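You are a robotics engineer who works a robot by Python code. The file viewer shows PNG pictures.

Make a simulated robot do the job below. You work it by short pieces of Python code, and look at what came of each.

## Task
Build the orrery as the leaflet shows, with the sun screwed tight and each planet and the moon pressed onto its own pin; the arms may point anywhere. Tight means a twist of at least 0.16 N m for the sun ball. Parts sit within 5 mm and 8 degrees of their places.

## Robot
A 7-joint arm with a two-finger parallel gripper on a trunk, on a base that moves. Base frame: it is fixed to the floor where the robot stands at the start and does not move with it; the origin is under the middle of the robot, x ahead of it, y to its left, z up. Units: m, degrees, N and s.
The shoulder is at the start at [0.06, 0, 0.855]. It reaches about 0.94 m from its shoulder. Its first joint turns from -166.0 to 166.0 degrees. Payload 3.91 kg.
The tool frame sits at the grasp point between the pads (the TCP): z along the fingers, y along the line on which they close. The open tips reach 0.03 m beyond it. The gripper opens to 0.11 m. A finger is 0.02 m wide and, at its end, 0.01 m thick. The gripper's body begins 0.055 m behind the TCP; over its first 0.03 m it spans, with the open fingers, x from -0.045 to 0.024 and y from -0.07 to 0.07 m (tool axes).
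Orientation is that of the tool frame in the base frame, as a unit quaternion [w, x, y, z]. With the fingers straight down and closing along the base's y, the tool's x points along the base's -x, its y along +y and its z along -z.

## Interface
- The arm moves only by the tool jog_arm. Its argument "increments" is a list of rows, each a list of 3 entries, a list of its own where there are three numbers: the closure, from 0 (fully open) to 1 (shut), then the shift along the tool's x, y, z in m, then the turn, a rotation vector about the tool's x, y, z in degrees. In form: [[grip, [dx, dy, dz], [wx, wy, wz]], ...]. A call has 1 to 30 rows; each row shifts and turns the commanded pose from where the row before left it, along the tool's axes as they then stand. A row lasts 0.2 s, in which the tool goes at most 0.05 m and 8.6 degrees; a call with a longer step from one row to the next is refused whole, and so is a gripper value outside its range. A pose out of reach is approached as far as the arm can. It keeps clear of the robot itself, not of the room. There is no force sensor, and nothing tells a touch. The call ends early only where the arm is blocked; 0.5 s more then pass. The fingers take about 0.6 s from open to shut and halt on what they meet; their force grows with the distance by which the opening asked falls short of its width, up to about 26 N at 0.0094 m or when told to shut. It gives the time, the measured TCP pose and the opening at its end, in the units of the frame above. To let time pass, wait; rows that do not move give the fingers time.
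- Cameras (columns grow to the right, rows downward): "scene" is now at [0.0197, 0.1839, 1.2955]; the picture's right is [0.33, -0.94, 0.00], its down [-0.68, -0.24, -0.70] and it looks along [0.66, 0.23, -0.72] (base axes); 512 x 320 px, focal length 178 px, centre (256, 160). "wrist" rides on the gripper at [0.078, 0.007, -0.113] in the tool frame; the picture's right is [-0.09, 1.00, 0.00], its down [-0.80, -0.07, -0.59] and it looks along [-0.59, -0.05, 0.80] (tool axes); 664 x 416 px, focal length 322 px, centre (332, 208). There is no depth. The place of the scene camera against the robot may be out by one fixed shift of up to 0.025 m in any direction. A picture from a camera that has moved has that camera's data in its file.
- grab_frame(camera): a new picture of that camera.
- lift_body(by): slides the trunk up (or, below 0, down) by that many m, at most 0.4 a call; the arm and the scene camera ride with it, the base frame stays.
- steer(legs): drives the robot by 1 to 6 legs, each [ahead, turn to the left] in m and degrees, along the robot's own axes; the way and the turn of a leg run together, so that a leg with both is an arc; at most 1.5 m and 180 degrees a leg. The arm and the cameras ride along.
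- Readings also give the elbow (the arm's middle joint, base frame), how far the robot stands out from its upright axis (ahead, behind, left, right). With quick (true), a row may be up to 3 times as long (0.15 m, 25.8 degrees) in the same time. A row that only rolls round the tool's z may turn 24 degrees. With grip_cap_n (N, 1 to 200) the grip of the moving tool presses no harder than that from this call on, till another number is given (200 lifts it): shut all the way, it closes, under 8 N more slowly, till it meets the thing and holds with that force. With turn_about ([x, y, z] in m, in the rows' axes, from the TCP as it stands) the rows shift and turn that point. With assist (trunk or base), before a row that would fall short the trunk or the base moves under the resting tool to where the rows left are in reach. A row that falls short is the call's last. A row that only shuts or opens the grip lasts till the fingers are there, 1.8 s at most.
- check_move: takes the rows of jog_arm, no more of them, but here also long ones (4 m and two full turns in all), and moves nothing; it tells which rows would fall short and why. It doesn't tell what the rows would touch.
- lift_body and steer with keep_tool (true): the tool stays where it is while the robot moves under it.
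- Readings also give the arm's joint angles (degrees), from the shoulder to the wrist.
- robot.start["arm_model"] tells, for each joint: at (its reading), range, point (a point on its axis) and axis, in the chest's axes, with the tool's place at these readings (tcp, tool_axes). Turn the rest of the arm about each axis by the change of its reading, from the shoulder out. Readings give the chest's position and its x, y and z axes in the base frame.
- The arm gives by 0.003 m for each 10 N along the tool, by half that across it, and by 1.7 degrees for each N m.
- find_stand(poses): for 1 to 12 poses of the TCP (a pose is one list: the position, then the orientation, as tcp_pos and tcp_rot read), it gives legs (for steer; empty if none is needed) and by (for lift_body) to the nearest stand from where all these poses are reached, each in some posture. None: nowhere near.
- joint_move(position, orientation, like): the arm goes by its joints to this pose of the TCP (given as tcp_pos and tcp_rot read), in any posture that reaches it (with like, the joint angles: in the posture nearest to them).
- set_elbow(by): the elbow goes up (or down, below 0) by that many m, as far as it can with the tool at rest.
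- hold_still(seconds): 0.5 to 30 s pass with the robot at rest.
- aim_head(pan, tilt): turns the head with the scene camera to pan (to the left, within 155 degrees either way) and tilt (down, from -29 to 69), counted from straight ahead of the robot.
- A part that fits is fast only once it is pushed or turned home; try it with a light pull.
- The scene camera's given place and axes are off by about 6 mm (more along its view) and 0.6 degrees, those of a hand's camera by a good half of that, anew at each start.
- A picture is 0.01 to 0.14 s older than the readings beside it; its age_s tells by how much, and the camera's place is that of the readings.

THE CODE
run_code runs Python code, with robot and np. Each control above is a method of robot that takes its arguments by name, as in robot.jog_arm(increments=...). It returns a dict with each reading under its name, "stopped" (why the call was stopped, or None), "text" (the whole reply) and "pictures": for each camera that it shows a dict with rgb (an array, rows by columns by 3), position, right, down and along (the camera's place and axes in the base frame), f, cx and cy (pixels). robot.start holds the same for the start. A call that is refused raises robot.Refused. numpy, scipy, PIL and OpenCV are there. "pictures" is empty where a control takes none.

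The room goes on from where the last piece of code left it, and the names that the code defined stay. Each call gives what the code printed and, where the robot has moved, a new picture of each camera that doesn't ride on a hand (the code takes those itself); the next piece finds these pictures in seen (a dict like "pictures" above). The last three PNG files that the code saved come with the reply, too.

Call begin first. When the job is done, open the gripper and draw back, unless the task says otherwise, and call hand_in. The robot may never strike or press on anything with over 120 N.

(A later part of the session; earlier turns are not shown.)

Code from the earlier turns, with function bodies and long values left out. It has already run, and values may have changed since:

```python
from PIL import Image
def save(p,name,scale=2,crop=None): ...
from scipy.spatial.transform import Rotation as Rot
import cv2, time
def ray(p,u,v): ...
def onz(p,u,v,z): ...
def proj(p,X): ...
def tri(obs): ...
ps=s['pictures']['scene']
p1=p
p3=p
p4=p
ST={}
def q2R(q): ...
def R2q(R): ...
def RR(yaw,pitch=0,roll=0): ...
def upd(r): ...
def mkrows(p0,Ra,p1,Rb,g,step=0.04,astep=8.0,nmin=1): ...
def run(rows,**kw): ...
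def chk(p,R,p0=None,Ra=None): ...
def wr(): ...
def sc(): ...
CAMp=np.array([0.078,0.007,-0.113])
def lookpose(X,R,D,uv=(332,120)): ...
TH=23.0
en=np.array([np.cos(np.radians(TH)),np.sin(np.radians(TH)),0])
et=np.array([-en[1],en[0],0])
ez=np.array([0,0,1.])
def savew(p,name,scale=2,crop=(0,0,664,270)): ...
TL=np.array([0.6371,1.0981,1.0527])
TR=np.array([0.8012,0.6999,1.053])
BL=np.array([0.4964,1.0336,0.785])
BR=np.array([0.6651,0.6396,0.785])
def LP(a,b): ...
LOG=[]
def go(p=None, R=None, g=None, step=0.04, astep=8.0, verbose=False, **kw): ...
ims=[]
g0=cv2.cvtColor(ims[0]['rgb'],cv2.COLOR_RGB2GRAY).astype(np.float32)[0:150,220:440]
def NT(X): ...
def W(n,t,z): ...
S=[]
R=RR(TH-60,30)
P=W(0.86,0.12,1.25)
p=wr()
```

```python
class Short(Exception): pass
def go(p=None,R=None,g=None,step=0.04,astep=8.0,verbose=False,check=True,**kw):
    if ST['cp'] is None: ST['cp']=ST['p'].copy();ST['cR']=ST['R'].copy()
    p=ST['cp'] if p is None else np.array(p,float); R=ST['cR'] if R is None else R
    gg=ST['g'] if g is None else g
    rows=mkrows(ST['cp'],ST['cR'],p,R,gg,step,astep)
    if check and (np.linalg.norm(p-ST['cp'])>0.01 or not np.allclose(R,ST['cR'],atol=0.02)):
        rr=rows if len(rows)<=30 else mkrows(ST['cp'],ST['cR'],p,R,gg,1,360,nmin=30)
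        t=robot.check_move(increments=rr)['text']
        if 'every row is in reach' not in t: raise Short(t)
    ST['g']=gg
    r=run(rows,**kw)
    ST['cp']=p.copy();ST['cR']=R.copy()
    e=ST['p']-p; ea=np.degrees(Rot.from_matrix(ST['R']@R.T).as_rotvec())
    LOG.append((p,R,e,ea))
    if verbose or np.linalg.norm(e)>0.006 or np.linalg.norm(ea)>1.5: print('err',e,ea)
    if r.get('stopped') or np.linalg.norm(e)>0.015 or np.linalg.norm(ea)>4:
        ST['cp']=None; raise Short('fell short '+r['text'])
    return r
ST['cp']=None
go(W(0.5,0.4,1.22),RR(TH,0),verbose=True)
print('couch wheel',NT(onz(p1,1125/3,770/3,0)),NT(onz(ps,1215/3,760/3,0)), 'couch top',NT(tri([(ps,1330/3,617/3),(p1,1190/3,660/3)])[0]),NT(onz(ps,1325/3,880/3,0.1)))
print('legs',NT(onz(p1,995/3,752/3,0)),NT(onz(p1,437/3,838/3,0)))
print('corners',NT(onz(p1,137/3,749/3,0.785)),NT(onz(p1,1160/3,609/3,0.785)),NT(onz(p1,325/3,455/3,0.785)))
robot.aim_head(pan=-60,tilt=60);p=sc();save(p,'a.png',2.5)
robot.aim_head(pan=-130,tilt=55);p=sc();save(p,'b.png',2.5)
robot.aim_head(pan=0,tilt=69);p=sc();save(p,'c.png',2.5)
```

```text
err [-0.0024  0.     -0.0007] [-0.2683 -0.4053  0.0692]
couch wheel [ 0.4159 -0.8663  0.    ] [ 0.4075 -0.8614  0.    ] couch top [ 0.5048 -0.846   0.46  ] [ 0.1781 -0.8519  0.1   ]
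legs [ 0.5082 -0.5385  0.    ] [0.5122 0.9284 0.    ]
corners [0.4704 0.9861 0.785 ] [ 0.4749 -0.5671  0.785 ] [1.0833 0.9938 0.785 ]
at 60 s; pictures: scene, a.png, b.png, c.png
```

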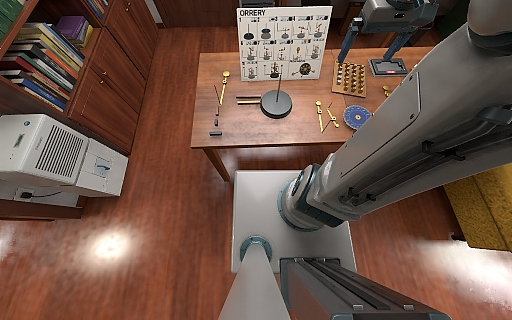

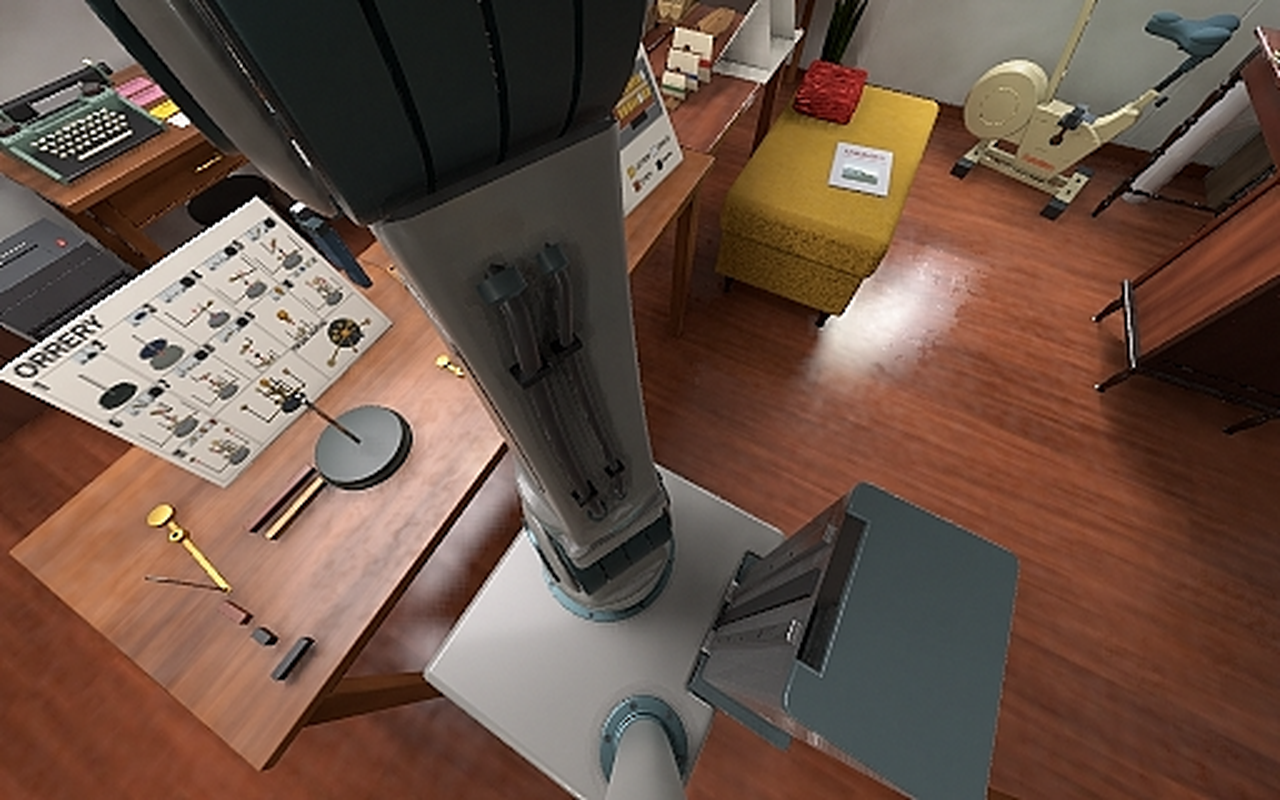

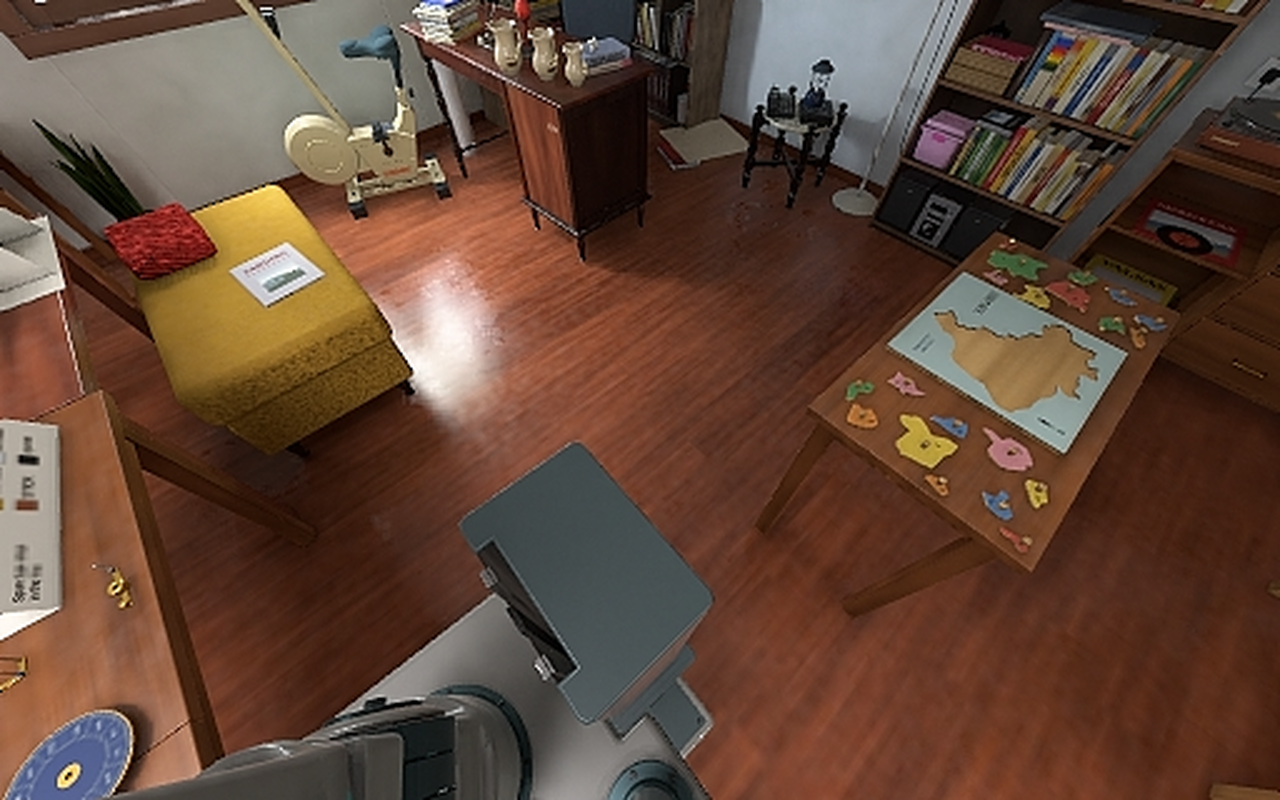

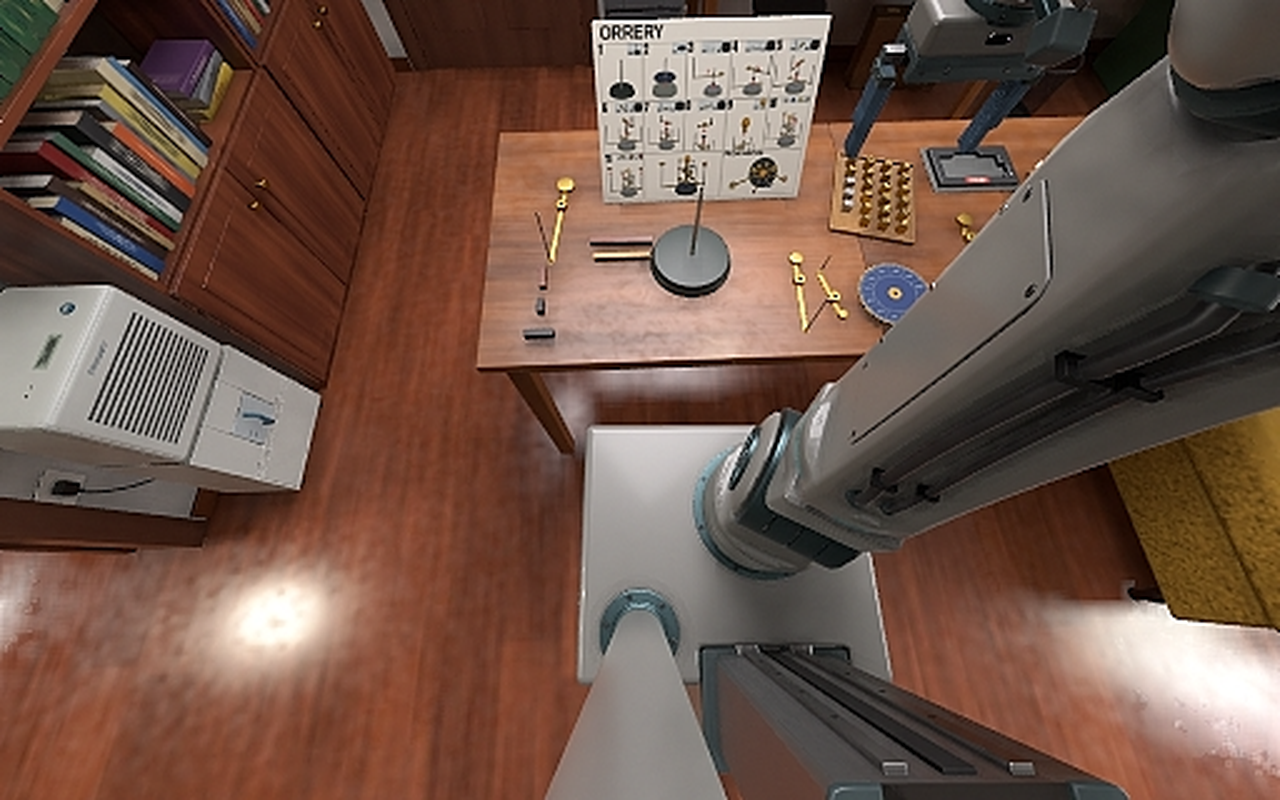

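```python
pc=p
r=ST['r'];C=np.array(r['chest position']);A=np.array(r['chest axes'])
print(A, A@(pc['position']-C))
for z in (0.84,0.86,0.88,0.9,0.93):
    print(z,[np.round(A@(onz(pc,u/2.5,v/2.5,z)-C),3)[:2] for u,v in [(588,428),(580,680),(890,680),(696,500),(760,578)]])
for n,(u,v) in dict(book1=(325,388),book2=(400,70),dehum=(303,488),dehum2=(320,393),door=(590,70)).items():
    print(n,NT(onz(pc,u/2.5,v/2.5,0)))
for n,(u,v) in dict(stoolA=(708,415),stoolB=(775,412),deskleg=(655,420),shred=(620,410),leg2=(920,395),case=(830,375),bin=(980,395),green=(1095,385),doorb=(355,390)).items():
    print(n,NT(onz(p1,u/3,v/3,0)))
print('desk front',NT(onz(p1,617/3,272/3,0.76)),NT(onz(p1,1285/3,233/3,0.76)),'stool seat',NT(onz(p1,730/3,320/3,0.47)))
```

```text
[[ 0.934   0.3573 -0.0002]
 [-0.3573  0.934   0.0002]
 [ 0.0003 -0.0001  1.    ]] [-0.0093  0.1498  0.4071]
0.84 [array([0.213, 0.235]), array([-0.144,  0.231]), array([-0.145, -0.189]), array([0.096, 0.063]), array([-0.016, -0.025])]
0.86 [array([0.207, 0.233]), array([-0.141,  0.229]), array([-0.141, -0.179]), array([0.093, 0.065]), array([-0.016, -0.02 ])]
0.88 [array([0.2 , 0.23]), array([-0.137,  0.226]), array([-0.137, -0.17 ]), array([0.09 , 0.068]), array([-0.016, -0.015])]
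0.9 [array([0.194, 0.228]), array([-0.133,  0.224]), array([-0.133, -0.16 ]), array([0.087, 0.07 ]), array([-0.016, -0.01 ])]
0.93 [array([0.184, 0.224]), array([-0.127,  0.22 ]), array([-0.127, -0.145]), array([0.082, 0.074]), array([-0.015, -0.003])]
book1 [0.7863 1.8549 0.    ]
book2 [2.582  1.8578 0.    ]
dehum [ 0.4124  1.8488 -0.    ]
dehum2 [0.7665 1.8691 0.    ]
door [2.5456 0.8694 0.    ]
stoolA [2.1172 0.1547 0.    ]
stoolB [ 2.0956 -0.1632  0.    ]
deskleg [2.1142 0.4031 0.    ]
shred [2.2147 0.5698 0.    ]
leg2 [ 2.1299 -0.8942  0.    ]
case [ 2.3625 -0.4915  0.    ]
bin [ 2.0884 -1.1883  0.    ]
green [ 2.0878 -1.8002  0.    ]
doorb [2.5658 1.892  0.    ]
desk front [1.9953 0.4221 0.76  ] [ 1.9885 -2.2029  0.76  ] stool seat [2.1368 0.0246 0.47  ]
at 60 s; pictures: none, as the robot has not moved
```

```python
def wrap(a): return (a+180)%360-180
def base():
    x,y,h=ST['r']['robot x, y, heading']; v=NT([x,y,0]); return v[0],v[1],wrap(h-TH)
def steer(legs,**kw):
    r=upd(robot.steer(legs=[[float(a),float(b)] for a,b in legs],**kw));ST['cp']=None
    if r.get('stopped'): raise Short(r['text'])
    return r
def drive(n,t,h=0,nturn=0.11):
    # h: heading against the table's normal
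    n0,t0,h0=base()
    if n0>nturn+0.03:
        steer([[-(n0-nturn)/np.cos(np.radians(h0)),0]]);n0,t0,h0=base()
    nt=min(n,nturn); tt=t-(n-nt)*np.tan(np.radians(h))
    d=np.hypot(nt-n0,tt-t0)
    if d>0.02:
        a=np.degrees(np.arctan2(tt-t0,nt-n0))
        steer([[0,wrap(a-h0)]]);n0,t0,h0=base()
        a=np.degrees(np.arctan2(tt-t0,nt-n0))
        if abs(wrap(a-h0))>2 and d>0.2: steer([[0,wrap(a-h0)]])
        steer([[d,0]]);n0,t0,h0=base()
    steer([[0,wrap(h-h0)]]);n0,t0,h0=base()
    if abs(h-h0)>1.5: steer([[0,wrap(h-h0)]]);n0,t0,h0=base()
    if n-n0>0.01: steer([[(n-n0)/np.cos(np.radians(h0)),0]])
    print('base',np.round(base(),3))
go(W(0.48,0.5,1.27))
drive(0.22,-0.15)
print(ST['r']['text'])
robot.aim_head(pan=-15,tilt=55);p=sc();save(p,'a.png',2.5)
```

```text
base [ 0.214 -0.157  1.5  ]
time_s: 75.3
tcp_pos: [0.6149, 0.0606, 1.269]
tcp_rot: [0.001, -0.228, 0.974, -0.001]
finger_gap: 0.11
joint angles: [19.7, -10.9, 11.9, 113.4, 2.1, 77.2, -10.6]
elbow: [0.2775, -0.0328, 1.5135]
trunk travel left (down, up): [-0.578, 0.032]
robot x, y, heading: [0.258, -0.0611, 24.5]
stands out: [0.421, 0.251, 0.258, 0.258]
chest position: [0.2586, -0.0651, 1.1334]
chest axes: [[0.9116, 0.4111, 0.0003], [-0.4111, 0.9116, -0.0001], [-0.0003, -0.0001, 1.0]]
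head pan, tilt: [0.0, 68.8]
at 76 s; pictures: scene, a.png
```

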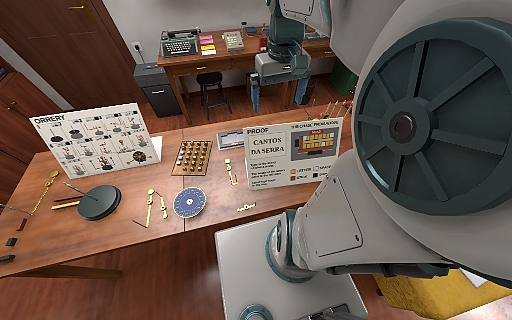

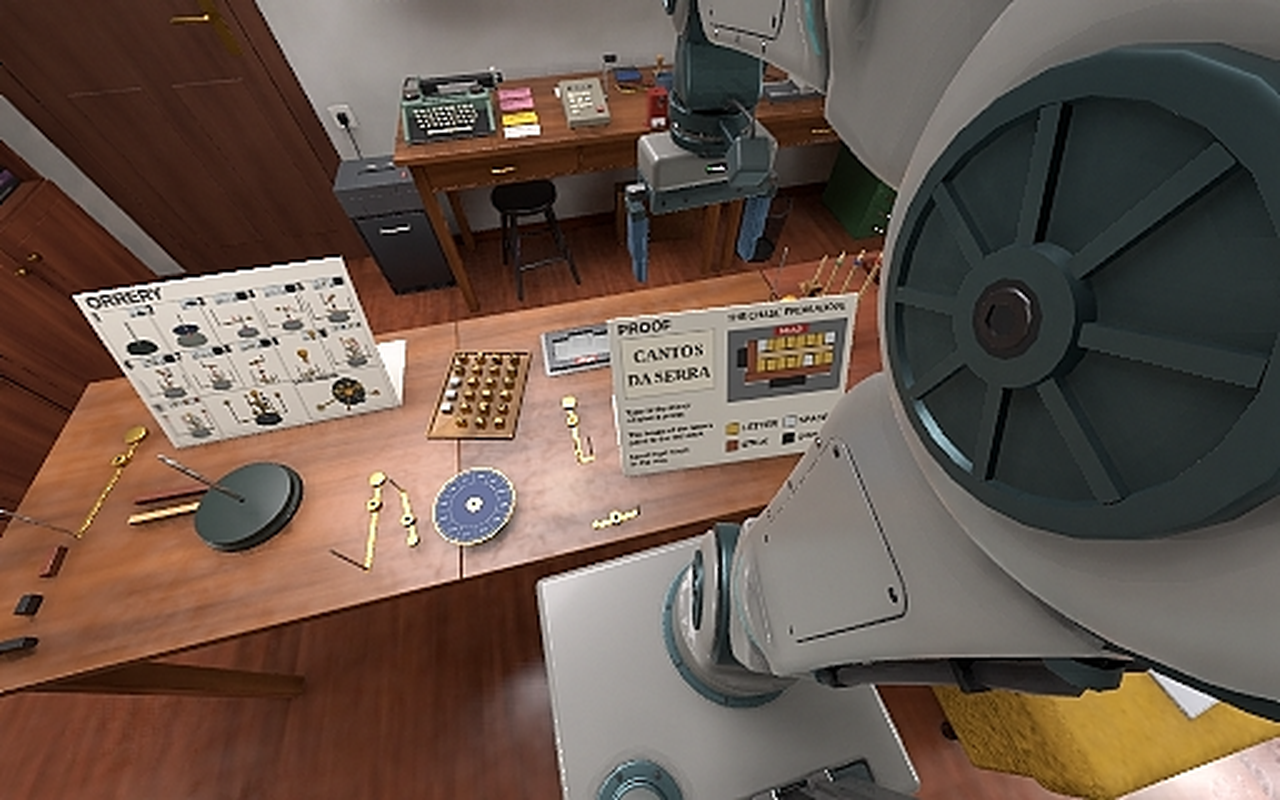

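```python
go(W(0.75,-0.25,1.22),RR(TH,-5))
B=[]
for i,(n,t,z,pi) in enumerate([(0.88,-0.28,1.13,-8),(0.88,-0.44,1.10,-8)]):
    try:
        go(W(n,t,z),RR(TH,pi),verbose=True);p=wr();B.append(p);savew(p,'abc'[i]+'.png',2.4)
    except Short as e: print(e)
print(ST['r']['text'])
```

```text
err [-0.     -0.0005  0.    ] [ 0.0056 -0.036   0.1388]
err [0.0017 0.0007 0.0014] [ 0.1405 -0.1253  0.1326]
time_s: 80.7
tcp_pos: [0.9837, -0.0605, 1.1014]
tcp_rot: [-0.067, -0.2, 0.977, -0.013]
finger_gap: 0.11
joint angles: [27.1, 58.5, 6.3, 36.9, -8.2, 92.1, -22.1]
elbow: [0.6595, -0.0514, 1.2995]
joints allow a turn about the tool's z of: [200.0, -160.0]
trunk travel left (down, up): [-0.578, 0.032]
robot x, y, heading: [0.2581, -0.0611, 24.5]
stands out: [0.746, 0.251, 0.258, 0.364]
chest position: [0.2588, -0.0648, 1.1334]
chest axes: [[0.9118, 0.4107, 0.0001], [-0.4107, 0.9118, -0.0003], [-0.0002, 0.0002, 1.0]]
head pan, tilt: [-15.0, 54.9]
at 81 s; pictures: scene, a.png, b.png
```

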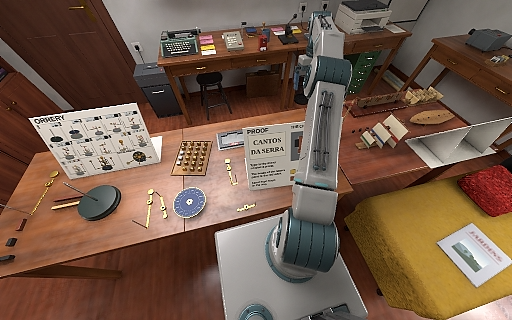

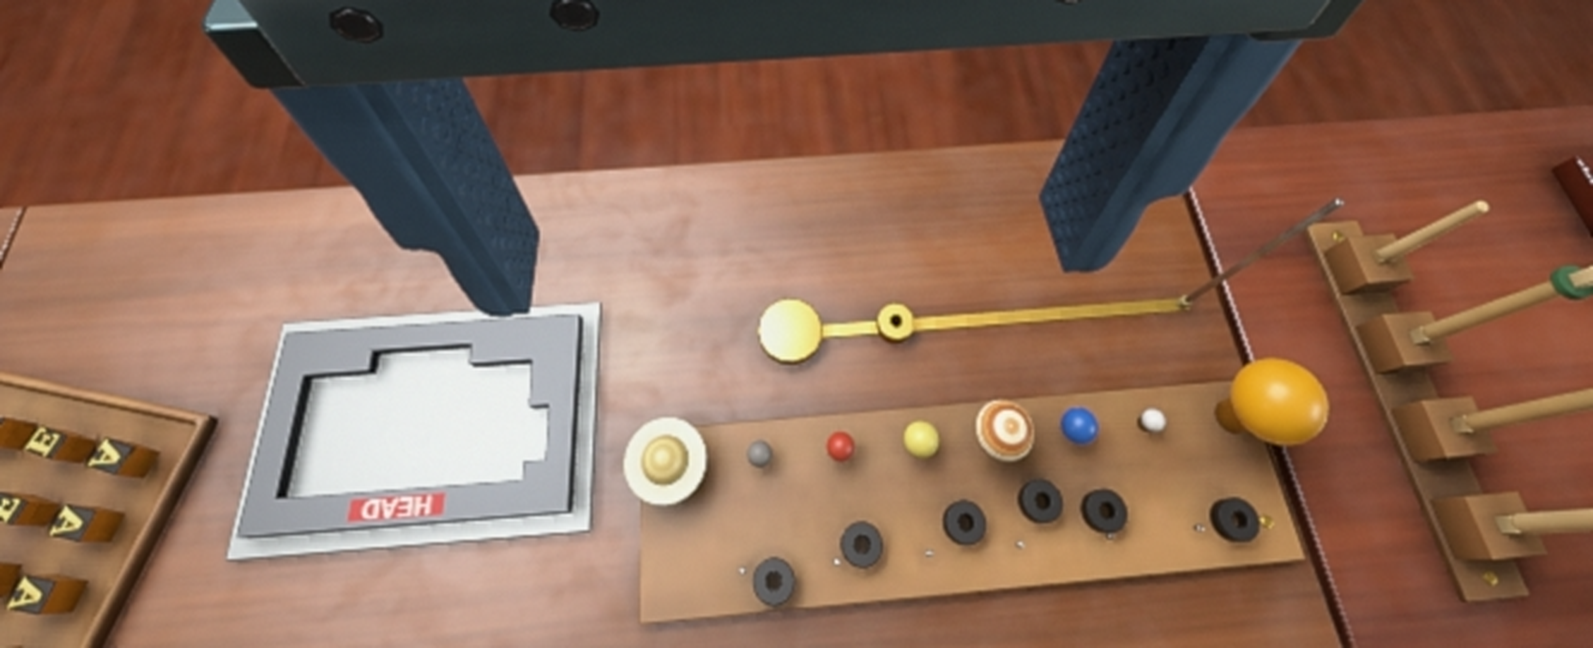

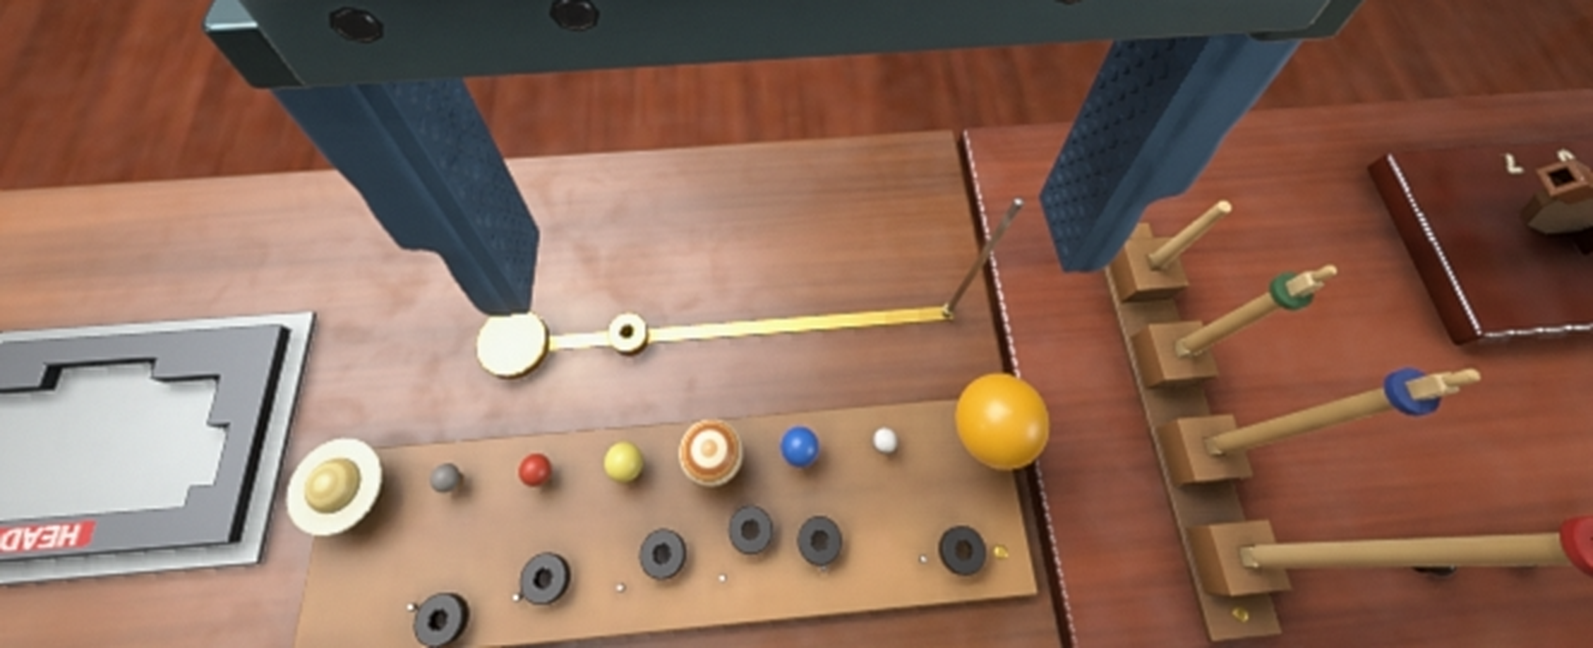

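```python
def uv(X,Y,scale=2.4,crop=(0,0,664,270)): return (crop[2]-X/scale,crop[3]-Y/scale)
items=dict(saturn=((665,459),(331,484)),mercury=((759,453),(445,477)),mars=((840,446),(535,469)),venus=((921,438),(623,461)),jupiter=((1005,430),(711,452)),earth=((1079,425),(799,446)),moon=((1152,419),(885,439)),sun=((1279,401),(1002,420)),
sp1=((773,581),(438,621)),sp2=((862,544),(543,579)),sp3=((966,522),(662,554)),sp4=((1042,501),(751,530)),sp5=((1106,510),(820,541)),sp6=((1238,520),(964,551)),hub=((896,320),(626,331)),cw=((790,329),(511,343)),pinb=((1185,303),(948,313)),pint=((1338,203),(1018,203)),
peg1=((742,570),(411,607)),peg2=((837,562),(516,597)),peg3=((929,553),(620,587)),peg4=((1020,545),(722,577)),peg6=((1200,527),(923,559)),bcorner=((1303,560),(1037,594)),tcorner=((1187,192),(962,131)),mast1=((1481,207),(1223,207)),green=((1570,282),(1292,290)),chase=((601,304),(314,313)))
POS={}
for k,(a,b) in items.items():
    X,e=tri([(B[0],*uv(*a)),(B[1],*uv(*b))]);POS[k]=X;print(k,NT(X),e)
```

```text
saturn [ 0.8747 -0.2136  0.8149] [array([-0. ,  0.5]), array([ 0.1, -0.5])]
mercury [ 0.875  -0.2633  0.8023] [array([0. , 0.4]), array([ 0. , -0.4])]
mars [ 0.875  -0.3081  0.8021] [array([0. , 0.4]), array([ 0. , -0.5])]
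venus [ 0.8749 -0.3529  0.8048] [array([0. , 0.3]), array([ 0. , -0.3])]
jupiter [ 0.8744 -0.3982  0.8121] [array([0. , 0.4]), array([ 0. , -0.4])]
earth [ 0.8747 -0.4426  0.8032] [array([0. , 0.4]), array([ 0. , -0.4])]
moon [ 0.8754 -0.4882  0.795 ] [array([0.1, 0.4]), array([-0. , -0.5])]
sun [ 0.8744 -0.5416  0.832 ] [array([0.1, 0.6]), array([-0. , -0.7])]
sp1 [ 0.8126 -0.2665  0.7979] [array([-0.,  0.]), array([ 0., -0.])]
sp2 [ 0.8258 -0.3145  0.798 ] [array([-0. ,  0.2]), array([ 0. , -0.2])]
sp3 [ 0.8316 -0.3715  0.797 ] [array([0. , 0.2]), array([ 0. , -0.2])]
sp4 [ 0.8385 -0.4154  0.7942] [array([0. , 0.3]), array([ 0. , -0.4])]
sp5 [ 0.831  -0.4494  0.7935] [array([-0. ,  0.1]), array([ 0. , -0.1])]
sp6 [ 0.8204 -0.5207  0.7914] [array([0.1, 0.3]), array([-0. , -0.4])]
hub [ 0.945  -0.3508  0.793 ] [array([0. , 0.3]), array([ 0. , -0.4])]
cw [ 0.9449 -0.286   0.7903] [array([-0. , -0.1]), array([0. , 0.1])]
pinb [ 0.9437 -0.5364  0.7821] [array([-0. ,  0.2]), array([ 0. , -0.2])]
pint [ 0.9439 -0.538   0.9345] [array([-0. ,  0.7]), array([ 0. , -0.8])]
peg1 [ 0.8192 -0.2505  0.7919] [array([-0. ,  0.3]), array([ 0. , -0.3])]
peg2 [ 0.8189 -0.3007  0.793 ] [array([0. , 0.5]), array([ 0.1, -0.5])]
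peg3 [ 0.819  -0.3502  0.7911] [array([0. , 0.4]), array([ 0. , -0.5])]
peg4 [ 0.8188 -0.3999  0.7898] [array([0.1, 0.6]), array([ 0. , -0.7])]
peg6 [ 0.8187 -0.5001  0.7888] [array([0. , 0.2]), array([-0. , -0.3])]
bcorner [ 0.7983 -0.5565  0.7778] [array([0.1, 0.4]), array([-0.1, -0.5])]
tcorner [ 1.0145 -0.5417  0.837 ] [array([-4. , 12.2]), array([  4. , -13.3])]
mast1 [ 0.9559 -0.656   0.8827] [array([-0. ,  0.8]), array([ 0. , -0.8])]
green [ 0.9078 -0.6613  0.8999] [array([0.1, 0.7]), array([-0.1, -0.8])]
chase [ 0.9719 -0.1704  0.7868] [array([-0. ,  0.4]), array([ 0. , -0.4])]
at 81 s; pictures: none, as the robot has not moved
```

```python
go(W(0.80,-0.3,1.25),RR(TH,0))
go(W(0.5,-0.15,1.25),RR(TH,0))
drive(0.10,0.25)
print(ST['r']['text'])
DIAL=onz(S[1],*uv(1277,461),0.795);print(NT(DIAL),tri([(S[1],*uv(1277,461)),(S[2],*uv(643,583))]))
DIAL=tri([(S[1],*uv(1277,461)),(S[2],*uv(643,583))])[0]
R=RR(TH,0);P=lookpose(DIAL,R,0.26,uv=(332,120));go(P,R,verbose=True);p=wr();D1=p;savew(p,'a.png',2.4)
R=RR(TH,35);P=lookpose(DIAL,R,0.30,uv=(332,120));print(NT(P),NT(P+R@CAMp));print(chk(P,R))
```

```text
base [0.097 0.24  0.1  ]
time_s: 99.0
tcp_pos: [0.2631, 0.3767, 1.2492]
tcp_rot: [0.0, -0.189, 0.982, -0.001]
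finger_gap: 0.11
joint angles: [20.6, -25.2, 14.3, 126.9, 6.1, 77.7, -7.8]
elbow: [-0.0738, 0.2874, 1.4897]
trunk travel left (down, up): [-0.578, 0.032]
robot x, y, heading: [-0.0048, 0.2586, 23.1]
stands out: [0.334, 0.25, 0.258, 0.258]
chest position: [0.0002, 0.2586, 1.133]
chest axes: [[0.9196, 0.3928, 0.0003], [-0.3928, 0.9196, -0.0001], [-0.0003, 0.0, 1.0]]
head pan, tilt: [-15.0, 54.9]
[0.5826 0.1873 0.795 ] (array([0.4637, 0.3977, 0.7912]), [array([-0.1, -0.3]), array([0. , 0.3])])
err [ 0.0004 -0.0013  0.0034] [-0.1351  0.0894 -0.043 ]
[0.4618 0.1879 0.9103] [0.3331 0.1949 0.9581]
would fall short: row 3, 4, 5 (row 3: joint 4 at its end (1 is at the shoulder); short by 0.004 m and 1.0 degrees; the last pose is in reach with the trunk moved by -0.3 m; with assist the robot looks for a place from which the rows are in reach)
at 102 s; pictures: scene, a.png
```

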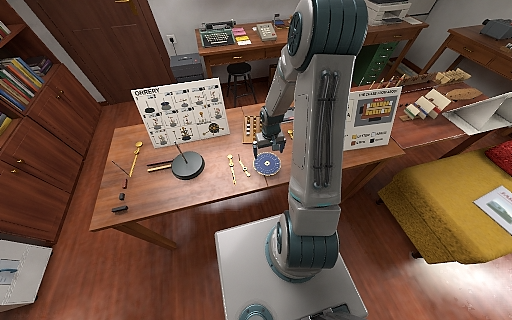

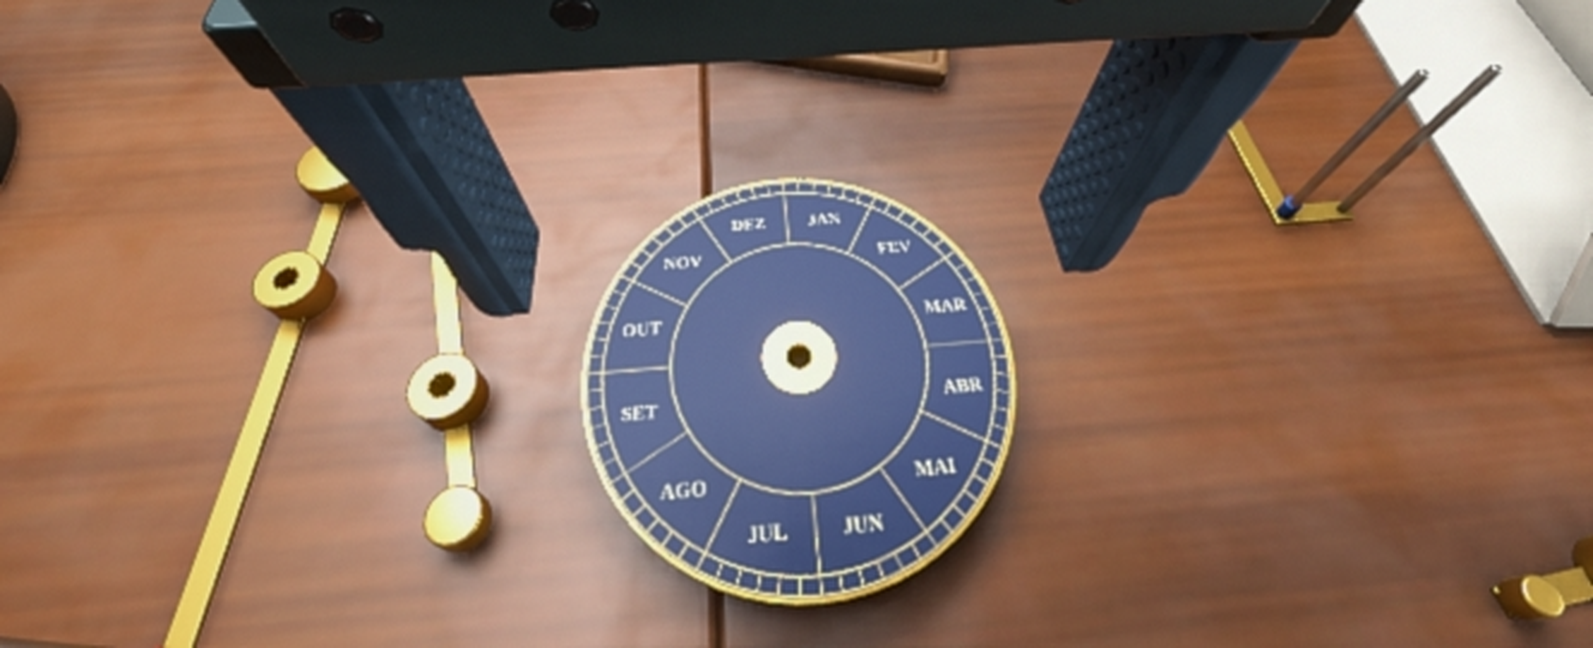

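```python
robot.aim_head(pan=-155,tilt=55);pb1=sc();save(pb1,'a.png',2.5)
robot.aim_head(pan=140,tilt=50);pb2=sc();save(pb2,'b.png',2.5)
robot.aim_head(pan=0,tilt=55)
def gridover(p,name,z=0,ns=np.arange(-2,3.01,0.25),ts=np.arange(-2,3.01,0.25),scale=2.5):
    im=cv2.resize(p['rgb'],None,fx=scale,fy=scale,interpolation=cv2.INTER_CUBIC)
    for n in ns:
        for t in ts:
            X=W(n,t,z)
            if (X-p['position'])@p['along']>0.1:
                u,v=proj(p,X)*scale
                if 0<u<im.shape[1] and 0<v<im.shape[0]:
                    cv2.circle(im,(int(u),int(v)),2,(0,255,0),-1)
                    if round(n*4)%2==0 and round(t*4)%2==0: cv2.putText(im,f'{n:.1f},{t:.1f}',(int(u)+3,int(v)),0,0.4,(255,255,0),1)
    Image.fromarray(im).save(name)
gridover(pb1,'a.png');gridover(pb2,'b.png')
```

```text
at 111 s; pictures: scene, a.png, b.png
```

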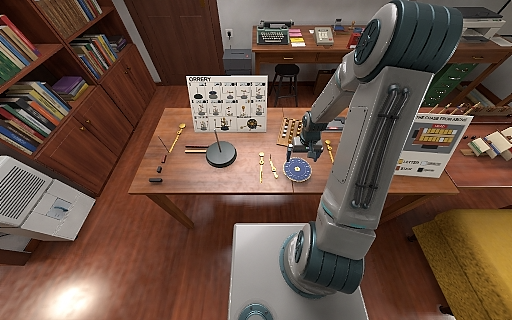

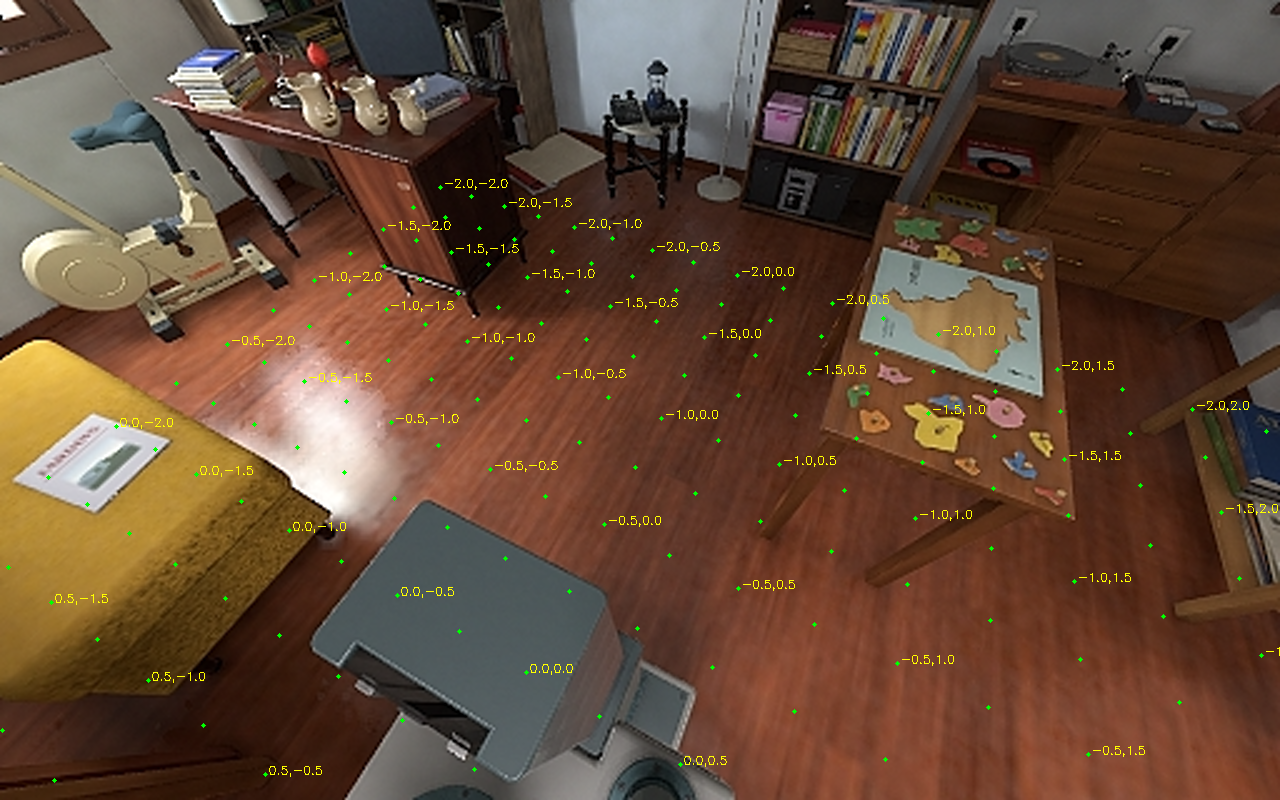

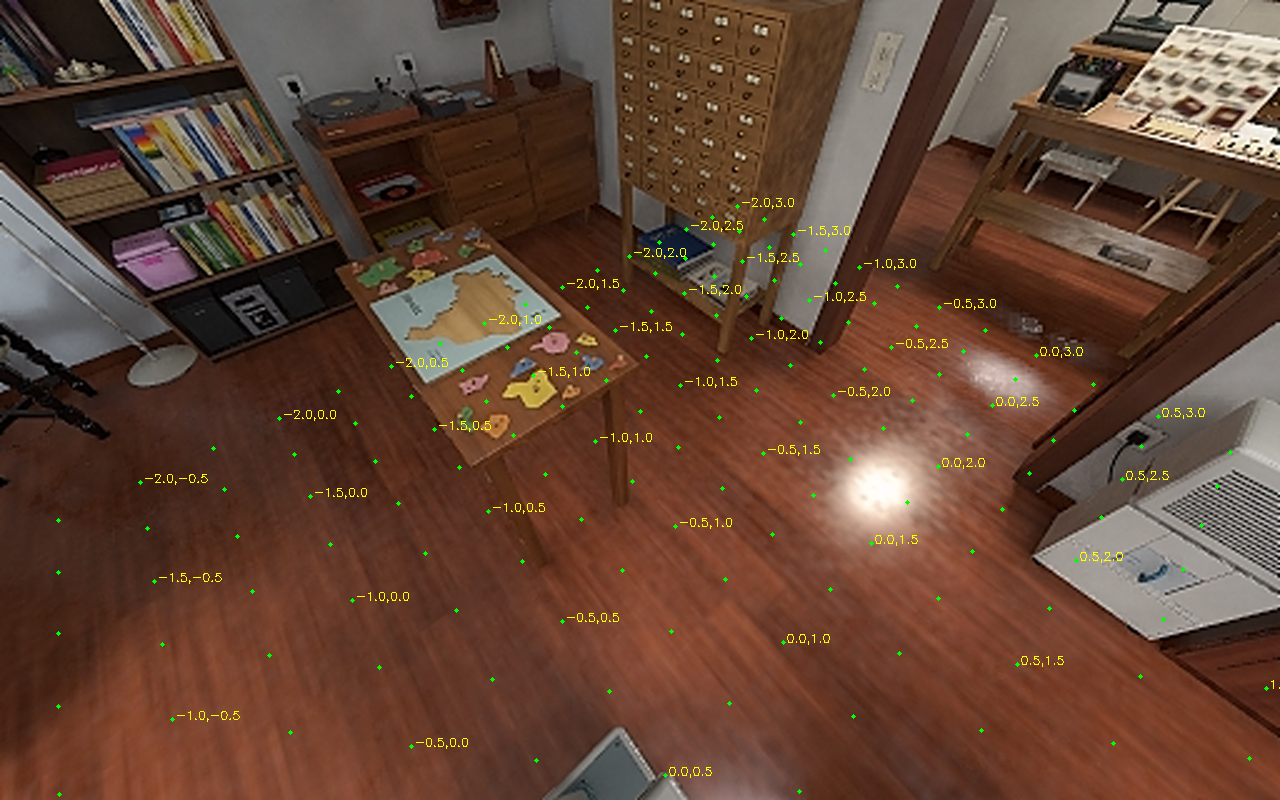

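```python
go(W(0.55,0.2,1.05))
steer([[-0.37,0]]);print(base())
R=RR(TH,65)
go(W(0.36,0.19,1.0),R)
go(W(0.41,0.19,0.84),R,verbose=True);p=wr();D2=p;savew(p,'a.png',2.4);print(NT(p['position']))
savew(p,'b.png',6,crop=(200,60,464,190))
go(W(0.41,0.19,0.815),R,verbose=True);p=wr();D3=p;savew(p,'c.png',6,crop=(200,60,464,190));print(NT(p['position']))
```

```text
(np.float64(-0.26370257265887587), np.float64(0.2381701769178717), 0.09999999999999432)
err [-0.0012  0.0013 -0.0034] [0.0563 0.1947 0.0475]
[0.2744 0.1977 0.8164]
err [ 0.0011  0.0007 -0.0024] [-0.0356  0.3373  0.1352]
[0.2751 0.1965 0.7907]
at 119 s; pictures: scene, a.png, b.png, c.png
```

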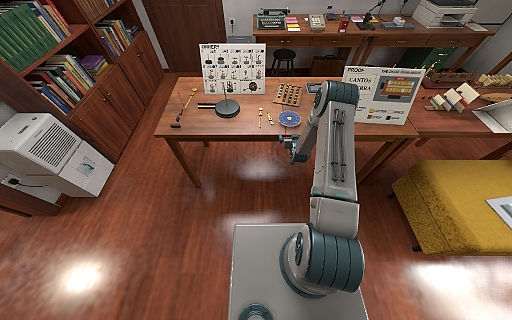

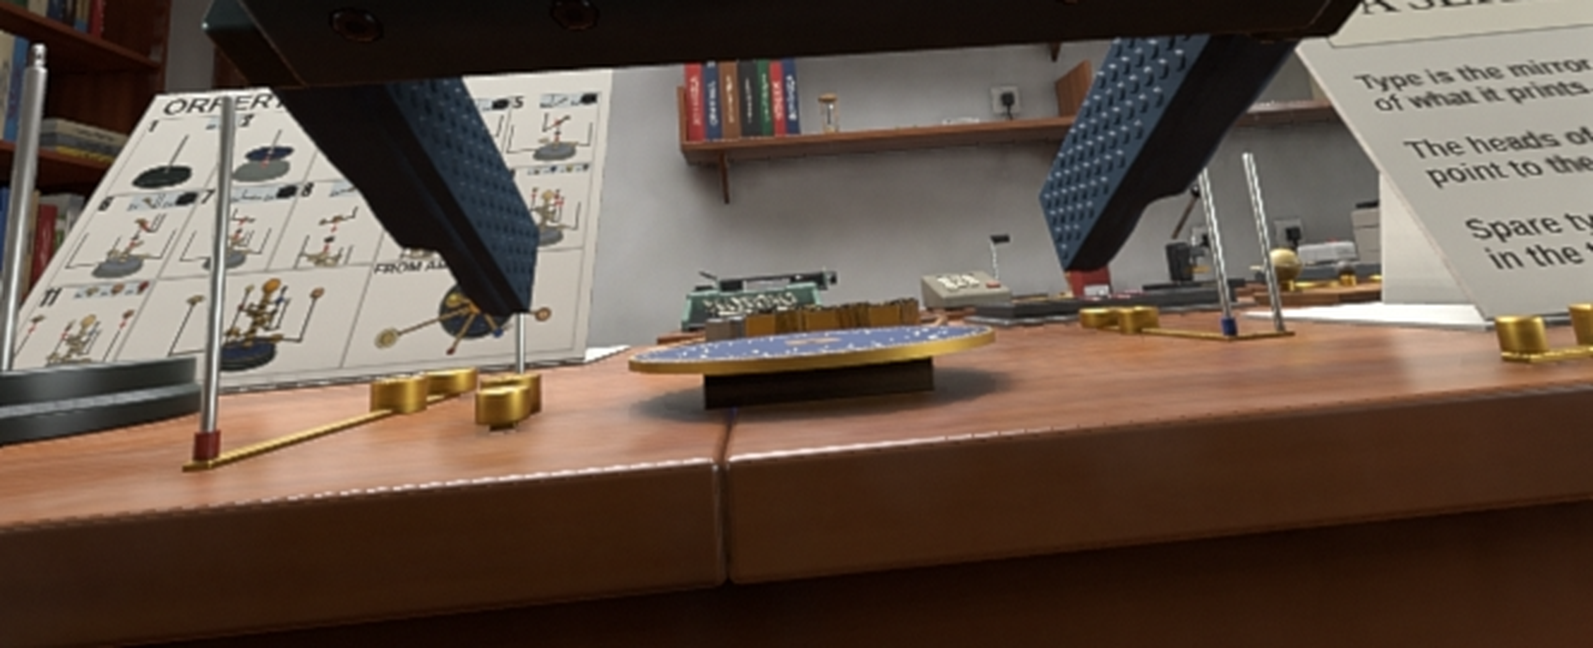

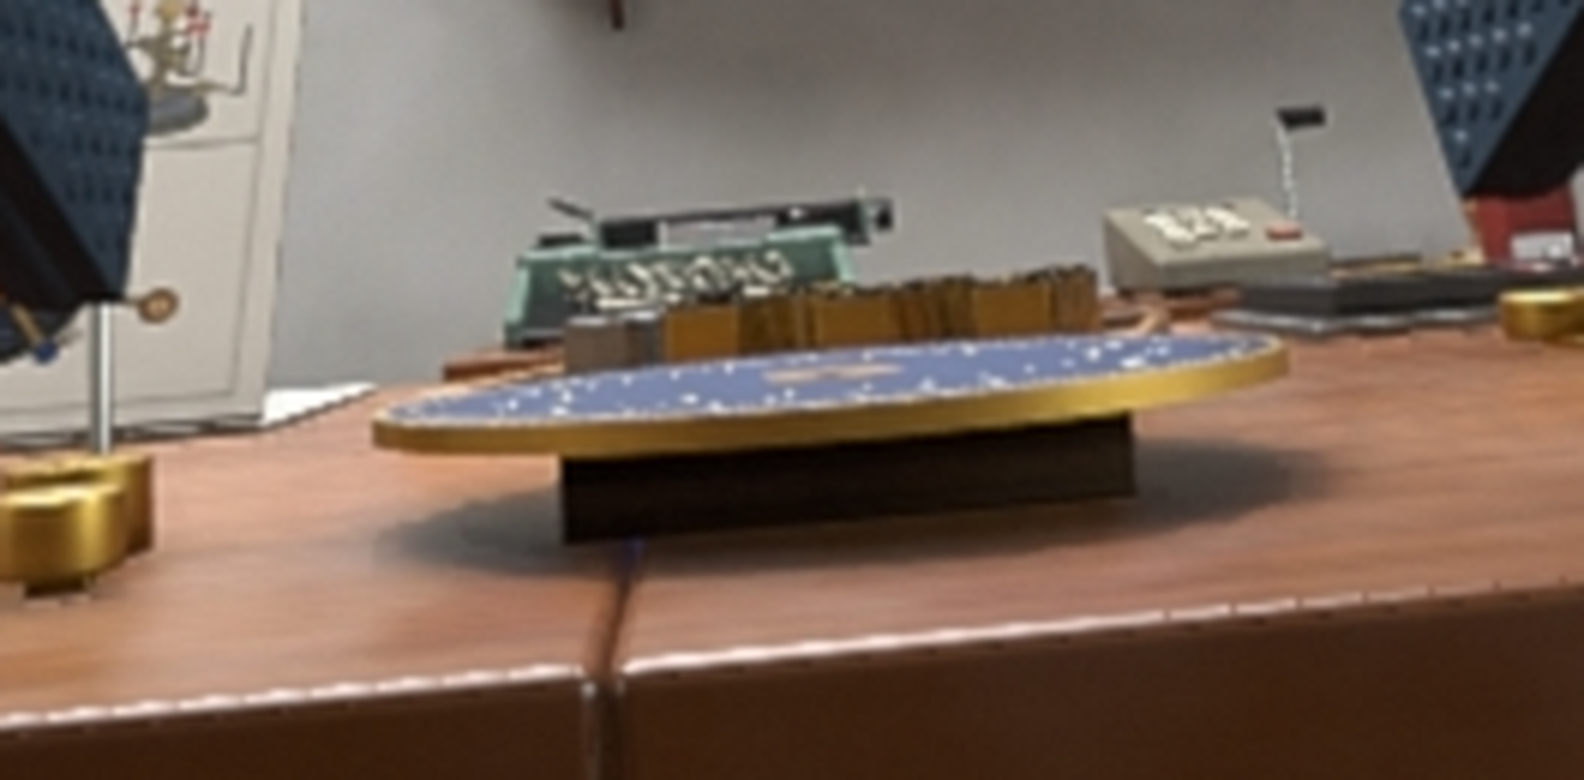

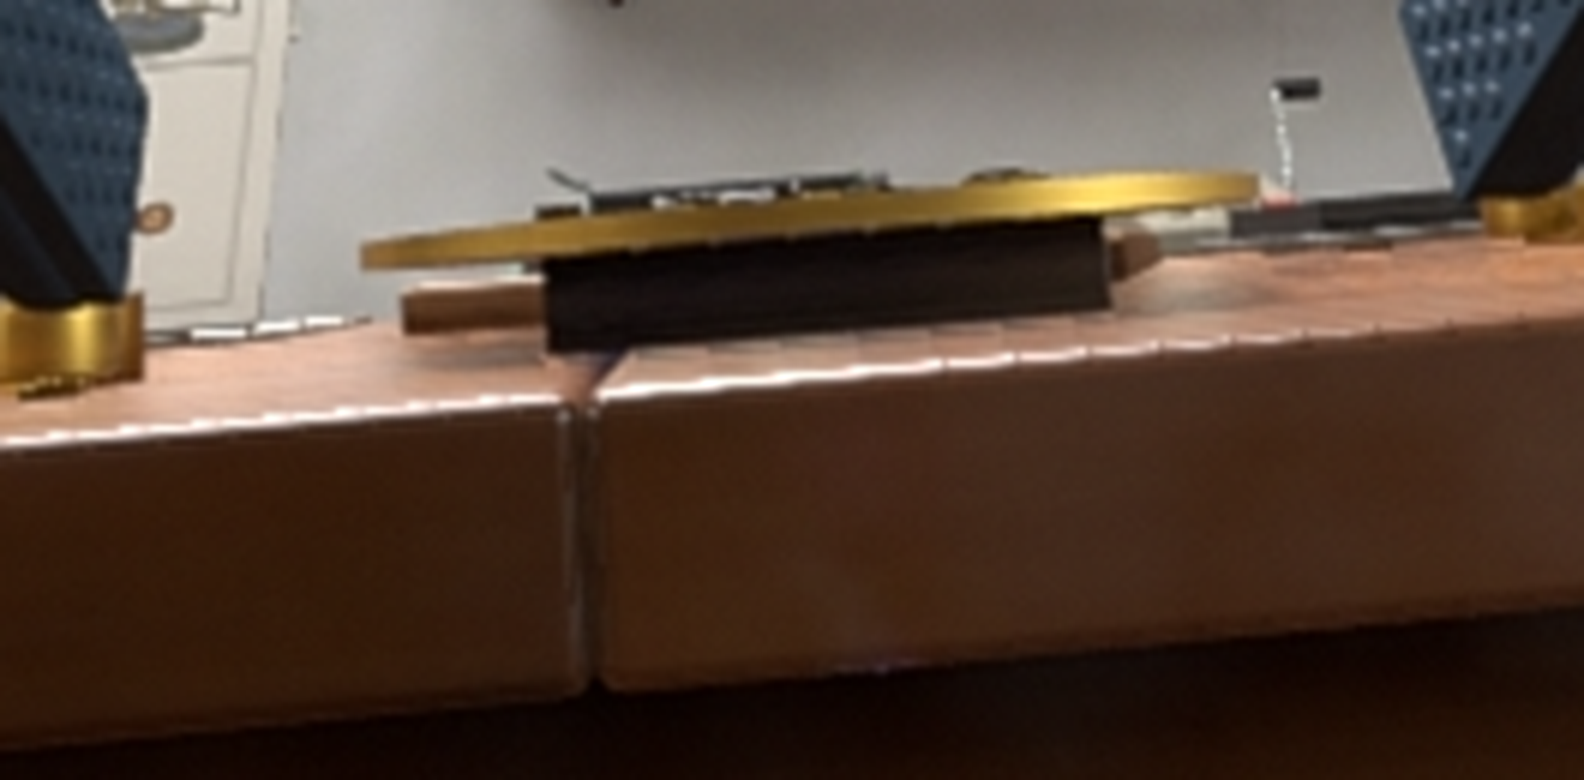

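```python
go(W(0.38,0.19,1.03),RR(TH,65))
go(W(0.40,0.19,1.10),RR(TH,0))
steer([[0.40,0]]);print(base())
CAL=[]
def snap():
    p=wr();p=dict(p);p['tp']=ST['p'].copy();p['tR']=ST['R'].copy();p['cp']=None if ST['cp'] is None else ST['cp'].copy();p['cR']=None if ST['cp'] is None else ST['cR'].copy()
    p['q']=list(ST['q']);p['chest']=np.array(ST['r']['chest position']);p['chestA']=np.array(ST['r']['chest axes']);p['gap']=ST['gap'];return p
TGT=W(0.66,0.19,0.79)
poses=[(0,0,0,0.30),(0,-15,0,0.30),(0,15,0,0.32),(30,0,0,0.33),(60,0,0,0.31),(90,-10,0,0.33),(120,0,0,0.33),(150,0,0,0.32),(180,0,0,0.32),(180,-20,0,0.33),(90,0,15,0.36),(45,-15,-15,0.33),(0,0,15,0.36),(0,0,-15,0.36),(-30,0,0,0.33),(-60,0,0,0.32),(-90,-10,0,0.33),(-45,-15,0,0.4),(0,-15,0,0.42),(0,0,0,0.29)]
for y,pi,ro,D in poses:
    R=RR(TH+y,pi,ro);P=lookpose(TGT,R,D,uv=(332,110))
    print(y,pi,ro,NT(P))
```

```text
(np.float64(0.14860625221133528), np.float64(0.23697312464433812), 0.09999999999999432)
0 0 0 [0.6377 0.1923 0.9596]
0 -15 0 [0.6824 0.1923 0.9596]
0 15 0 [0.5833 0.1929 0.9645]
30 0 0 [0.6304 0.1767 0.9879]
60 0 0 [0.6449 0.1691 0.969 ]
90 -10 0 [0.6568 0.1926 0.9905]
120 0 0 [0.6733 0.1604 0.9879]
150 0 0 [0.6836 0.173  0.9784]
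180 0 0 [0.6889 0.1871 0.9784]
180 -20 0 [0.6227 0.1868 0.987 ]
90 0 15 [0.7145 0.1477 1.0095]
45 -15 -15 [0.6344 0.2412 0.9822]
0 0 15 [0.6177 0.1355 1.0095]
0 0 -15 [0.6177 0.2525 1.0073]
-30 0 0 [0.6337 0.2089 0.9879]
-60 0 0 [0.6481 0.2165 0.9784]
-90 -10 0 [0.6632 0.1874 0.9905]
-45 -15 0 [0.6741 0.1836 1.0592]
0 -15 0 [0.6729 0.196  1.0791]
0 0 0 [0.6411 0.192  0.9502]
at 126 s; pictures: scene
```

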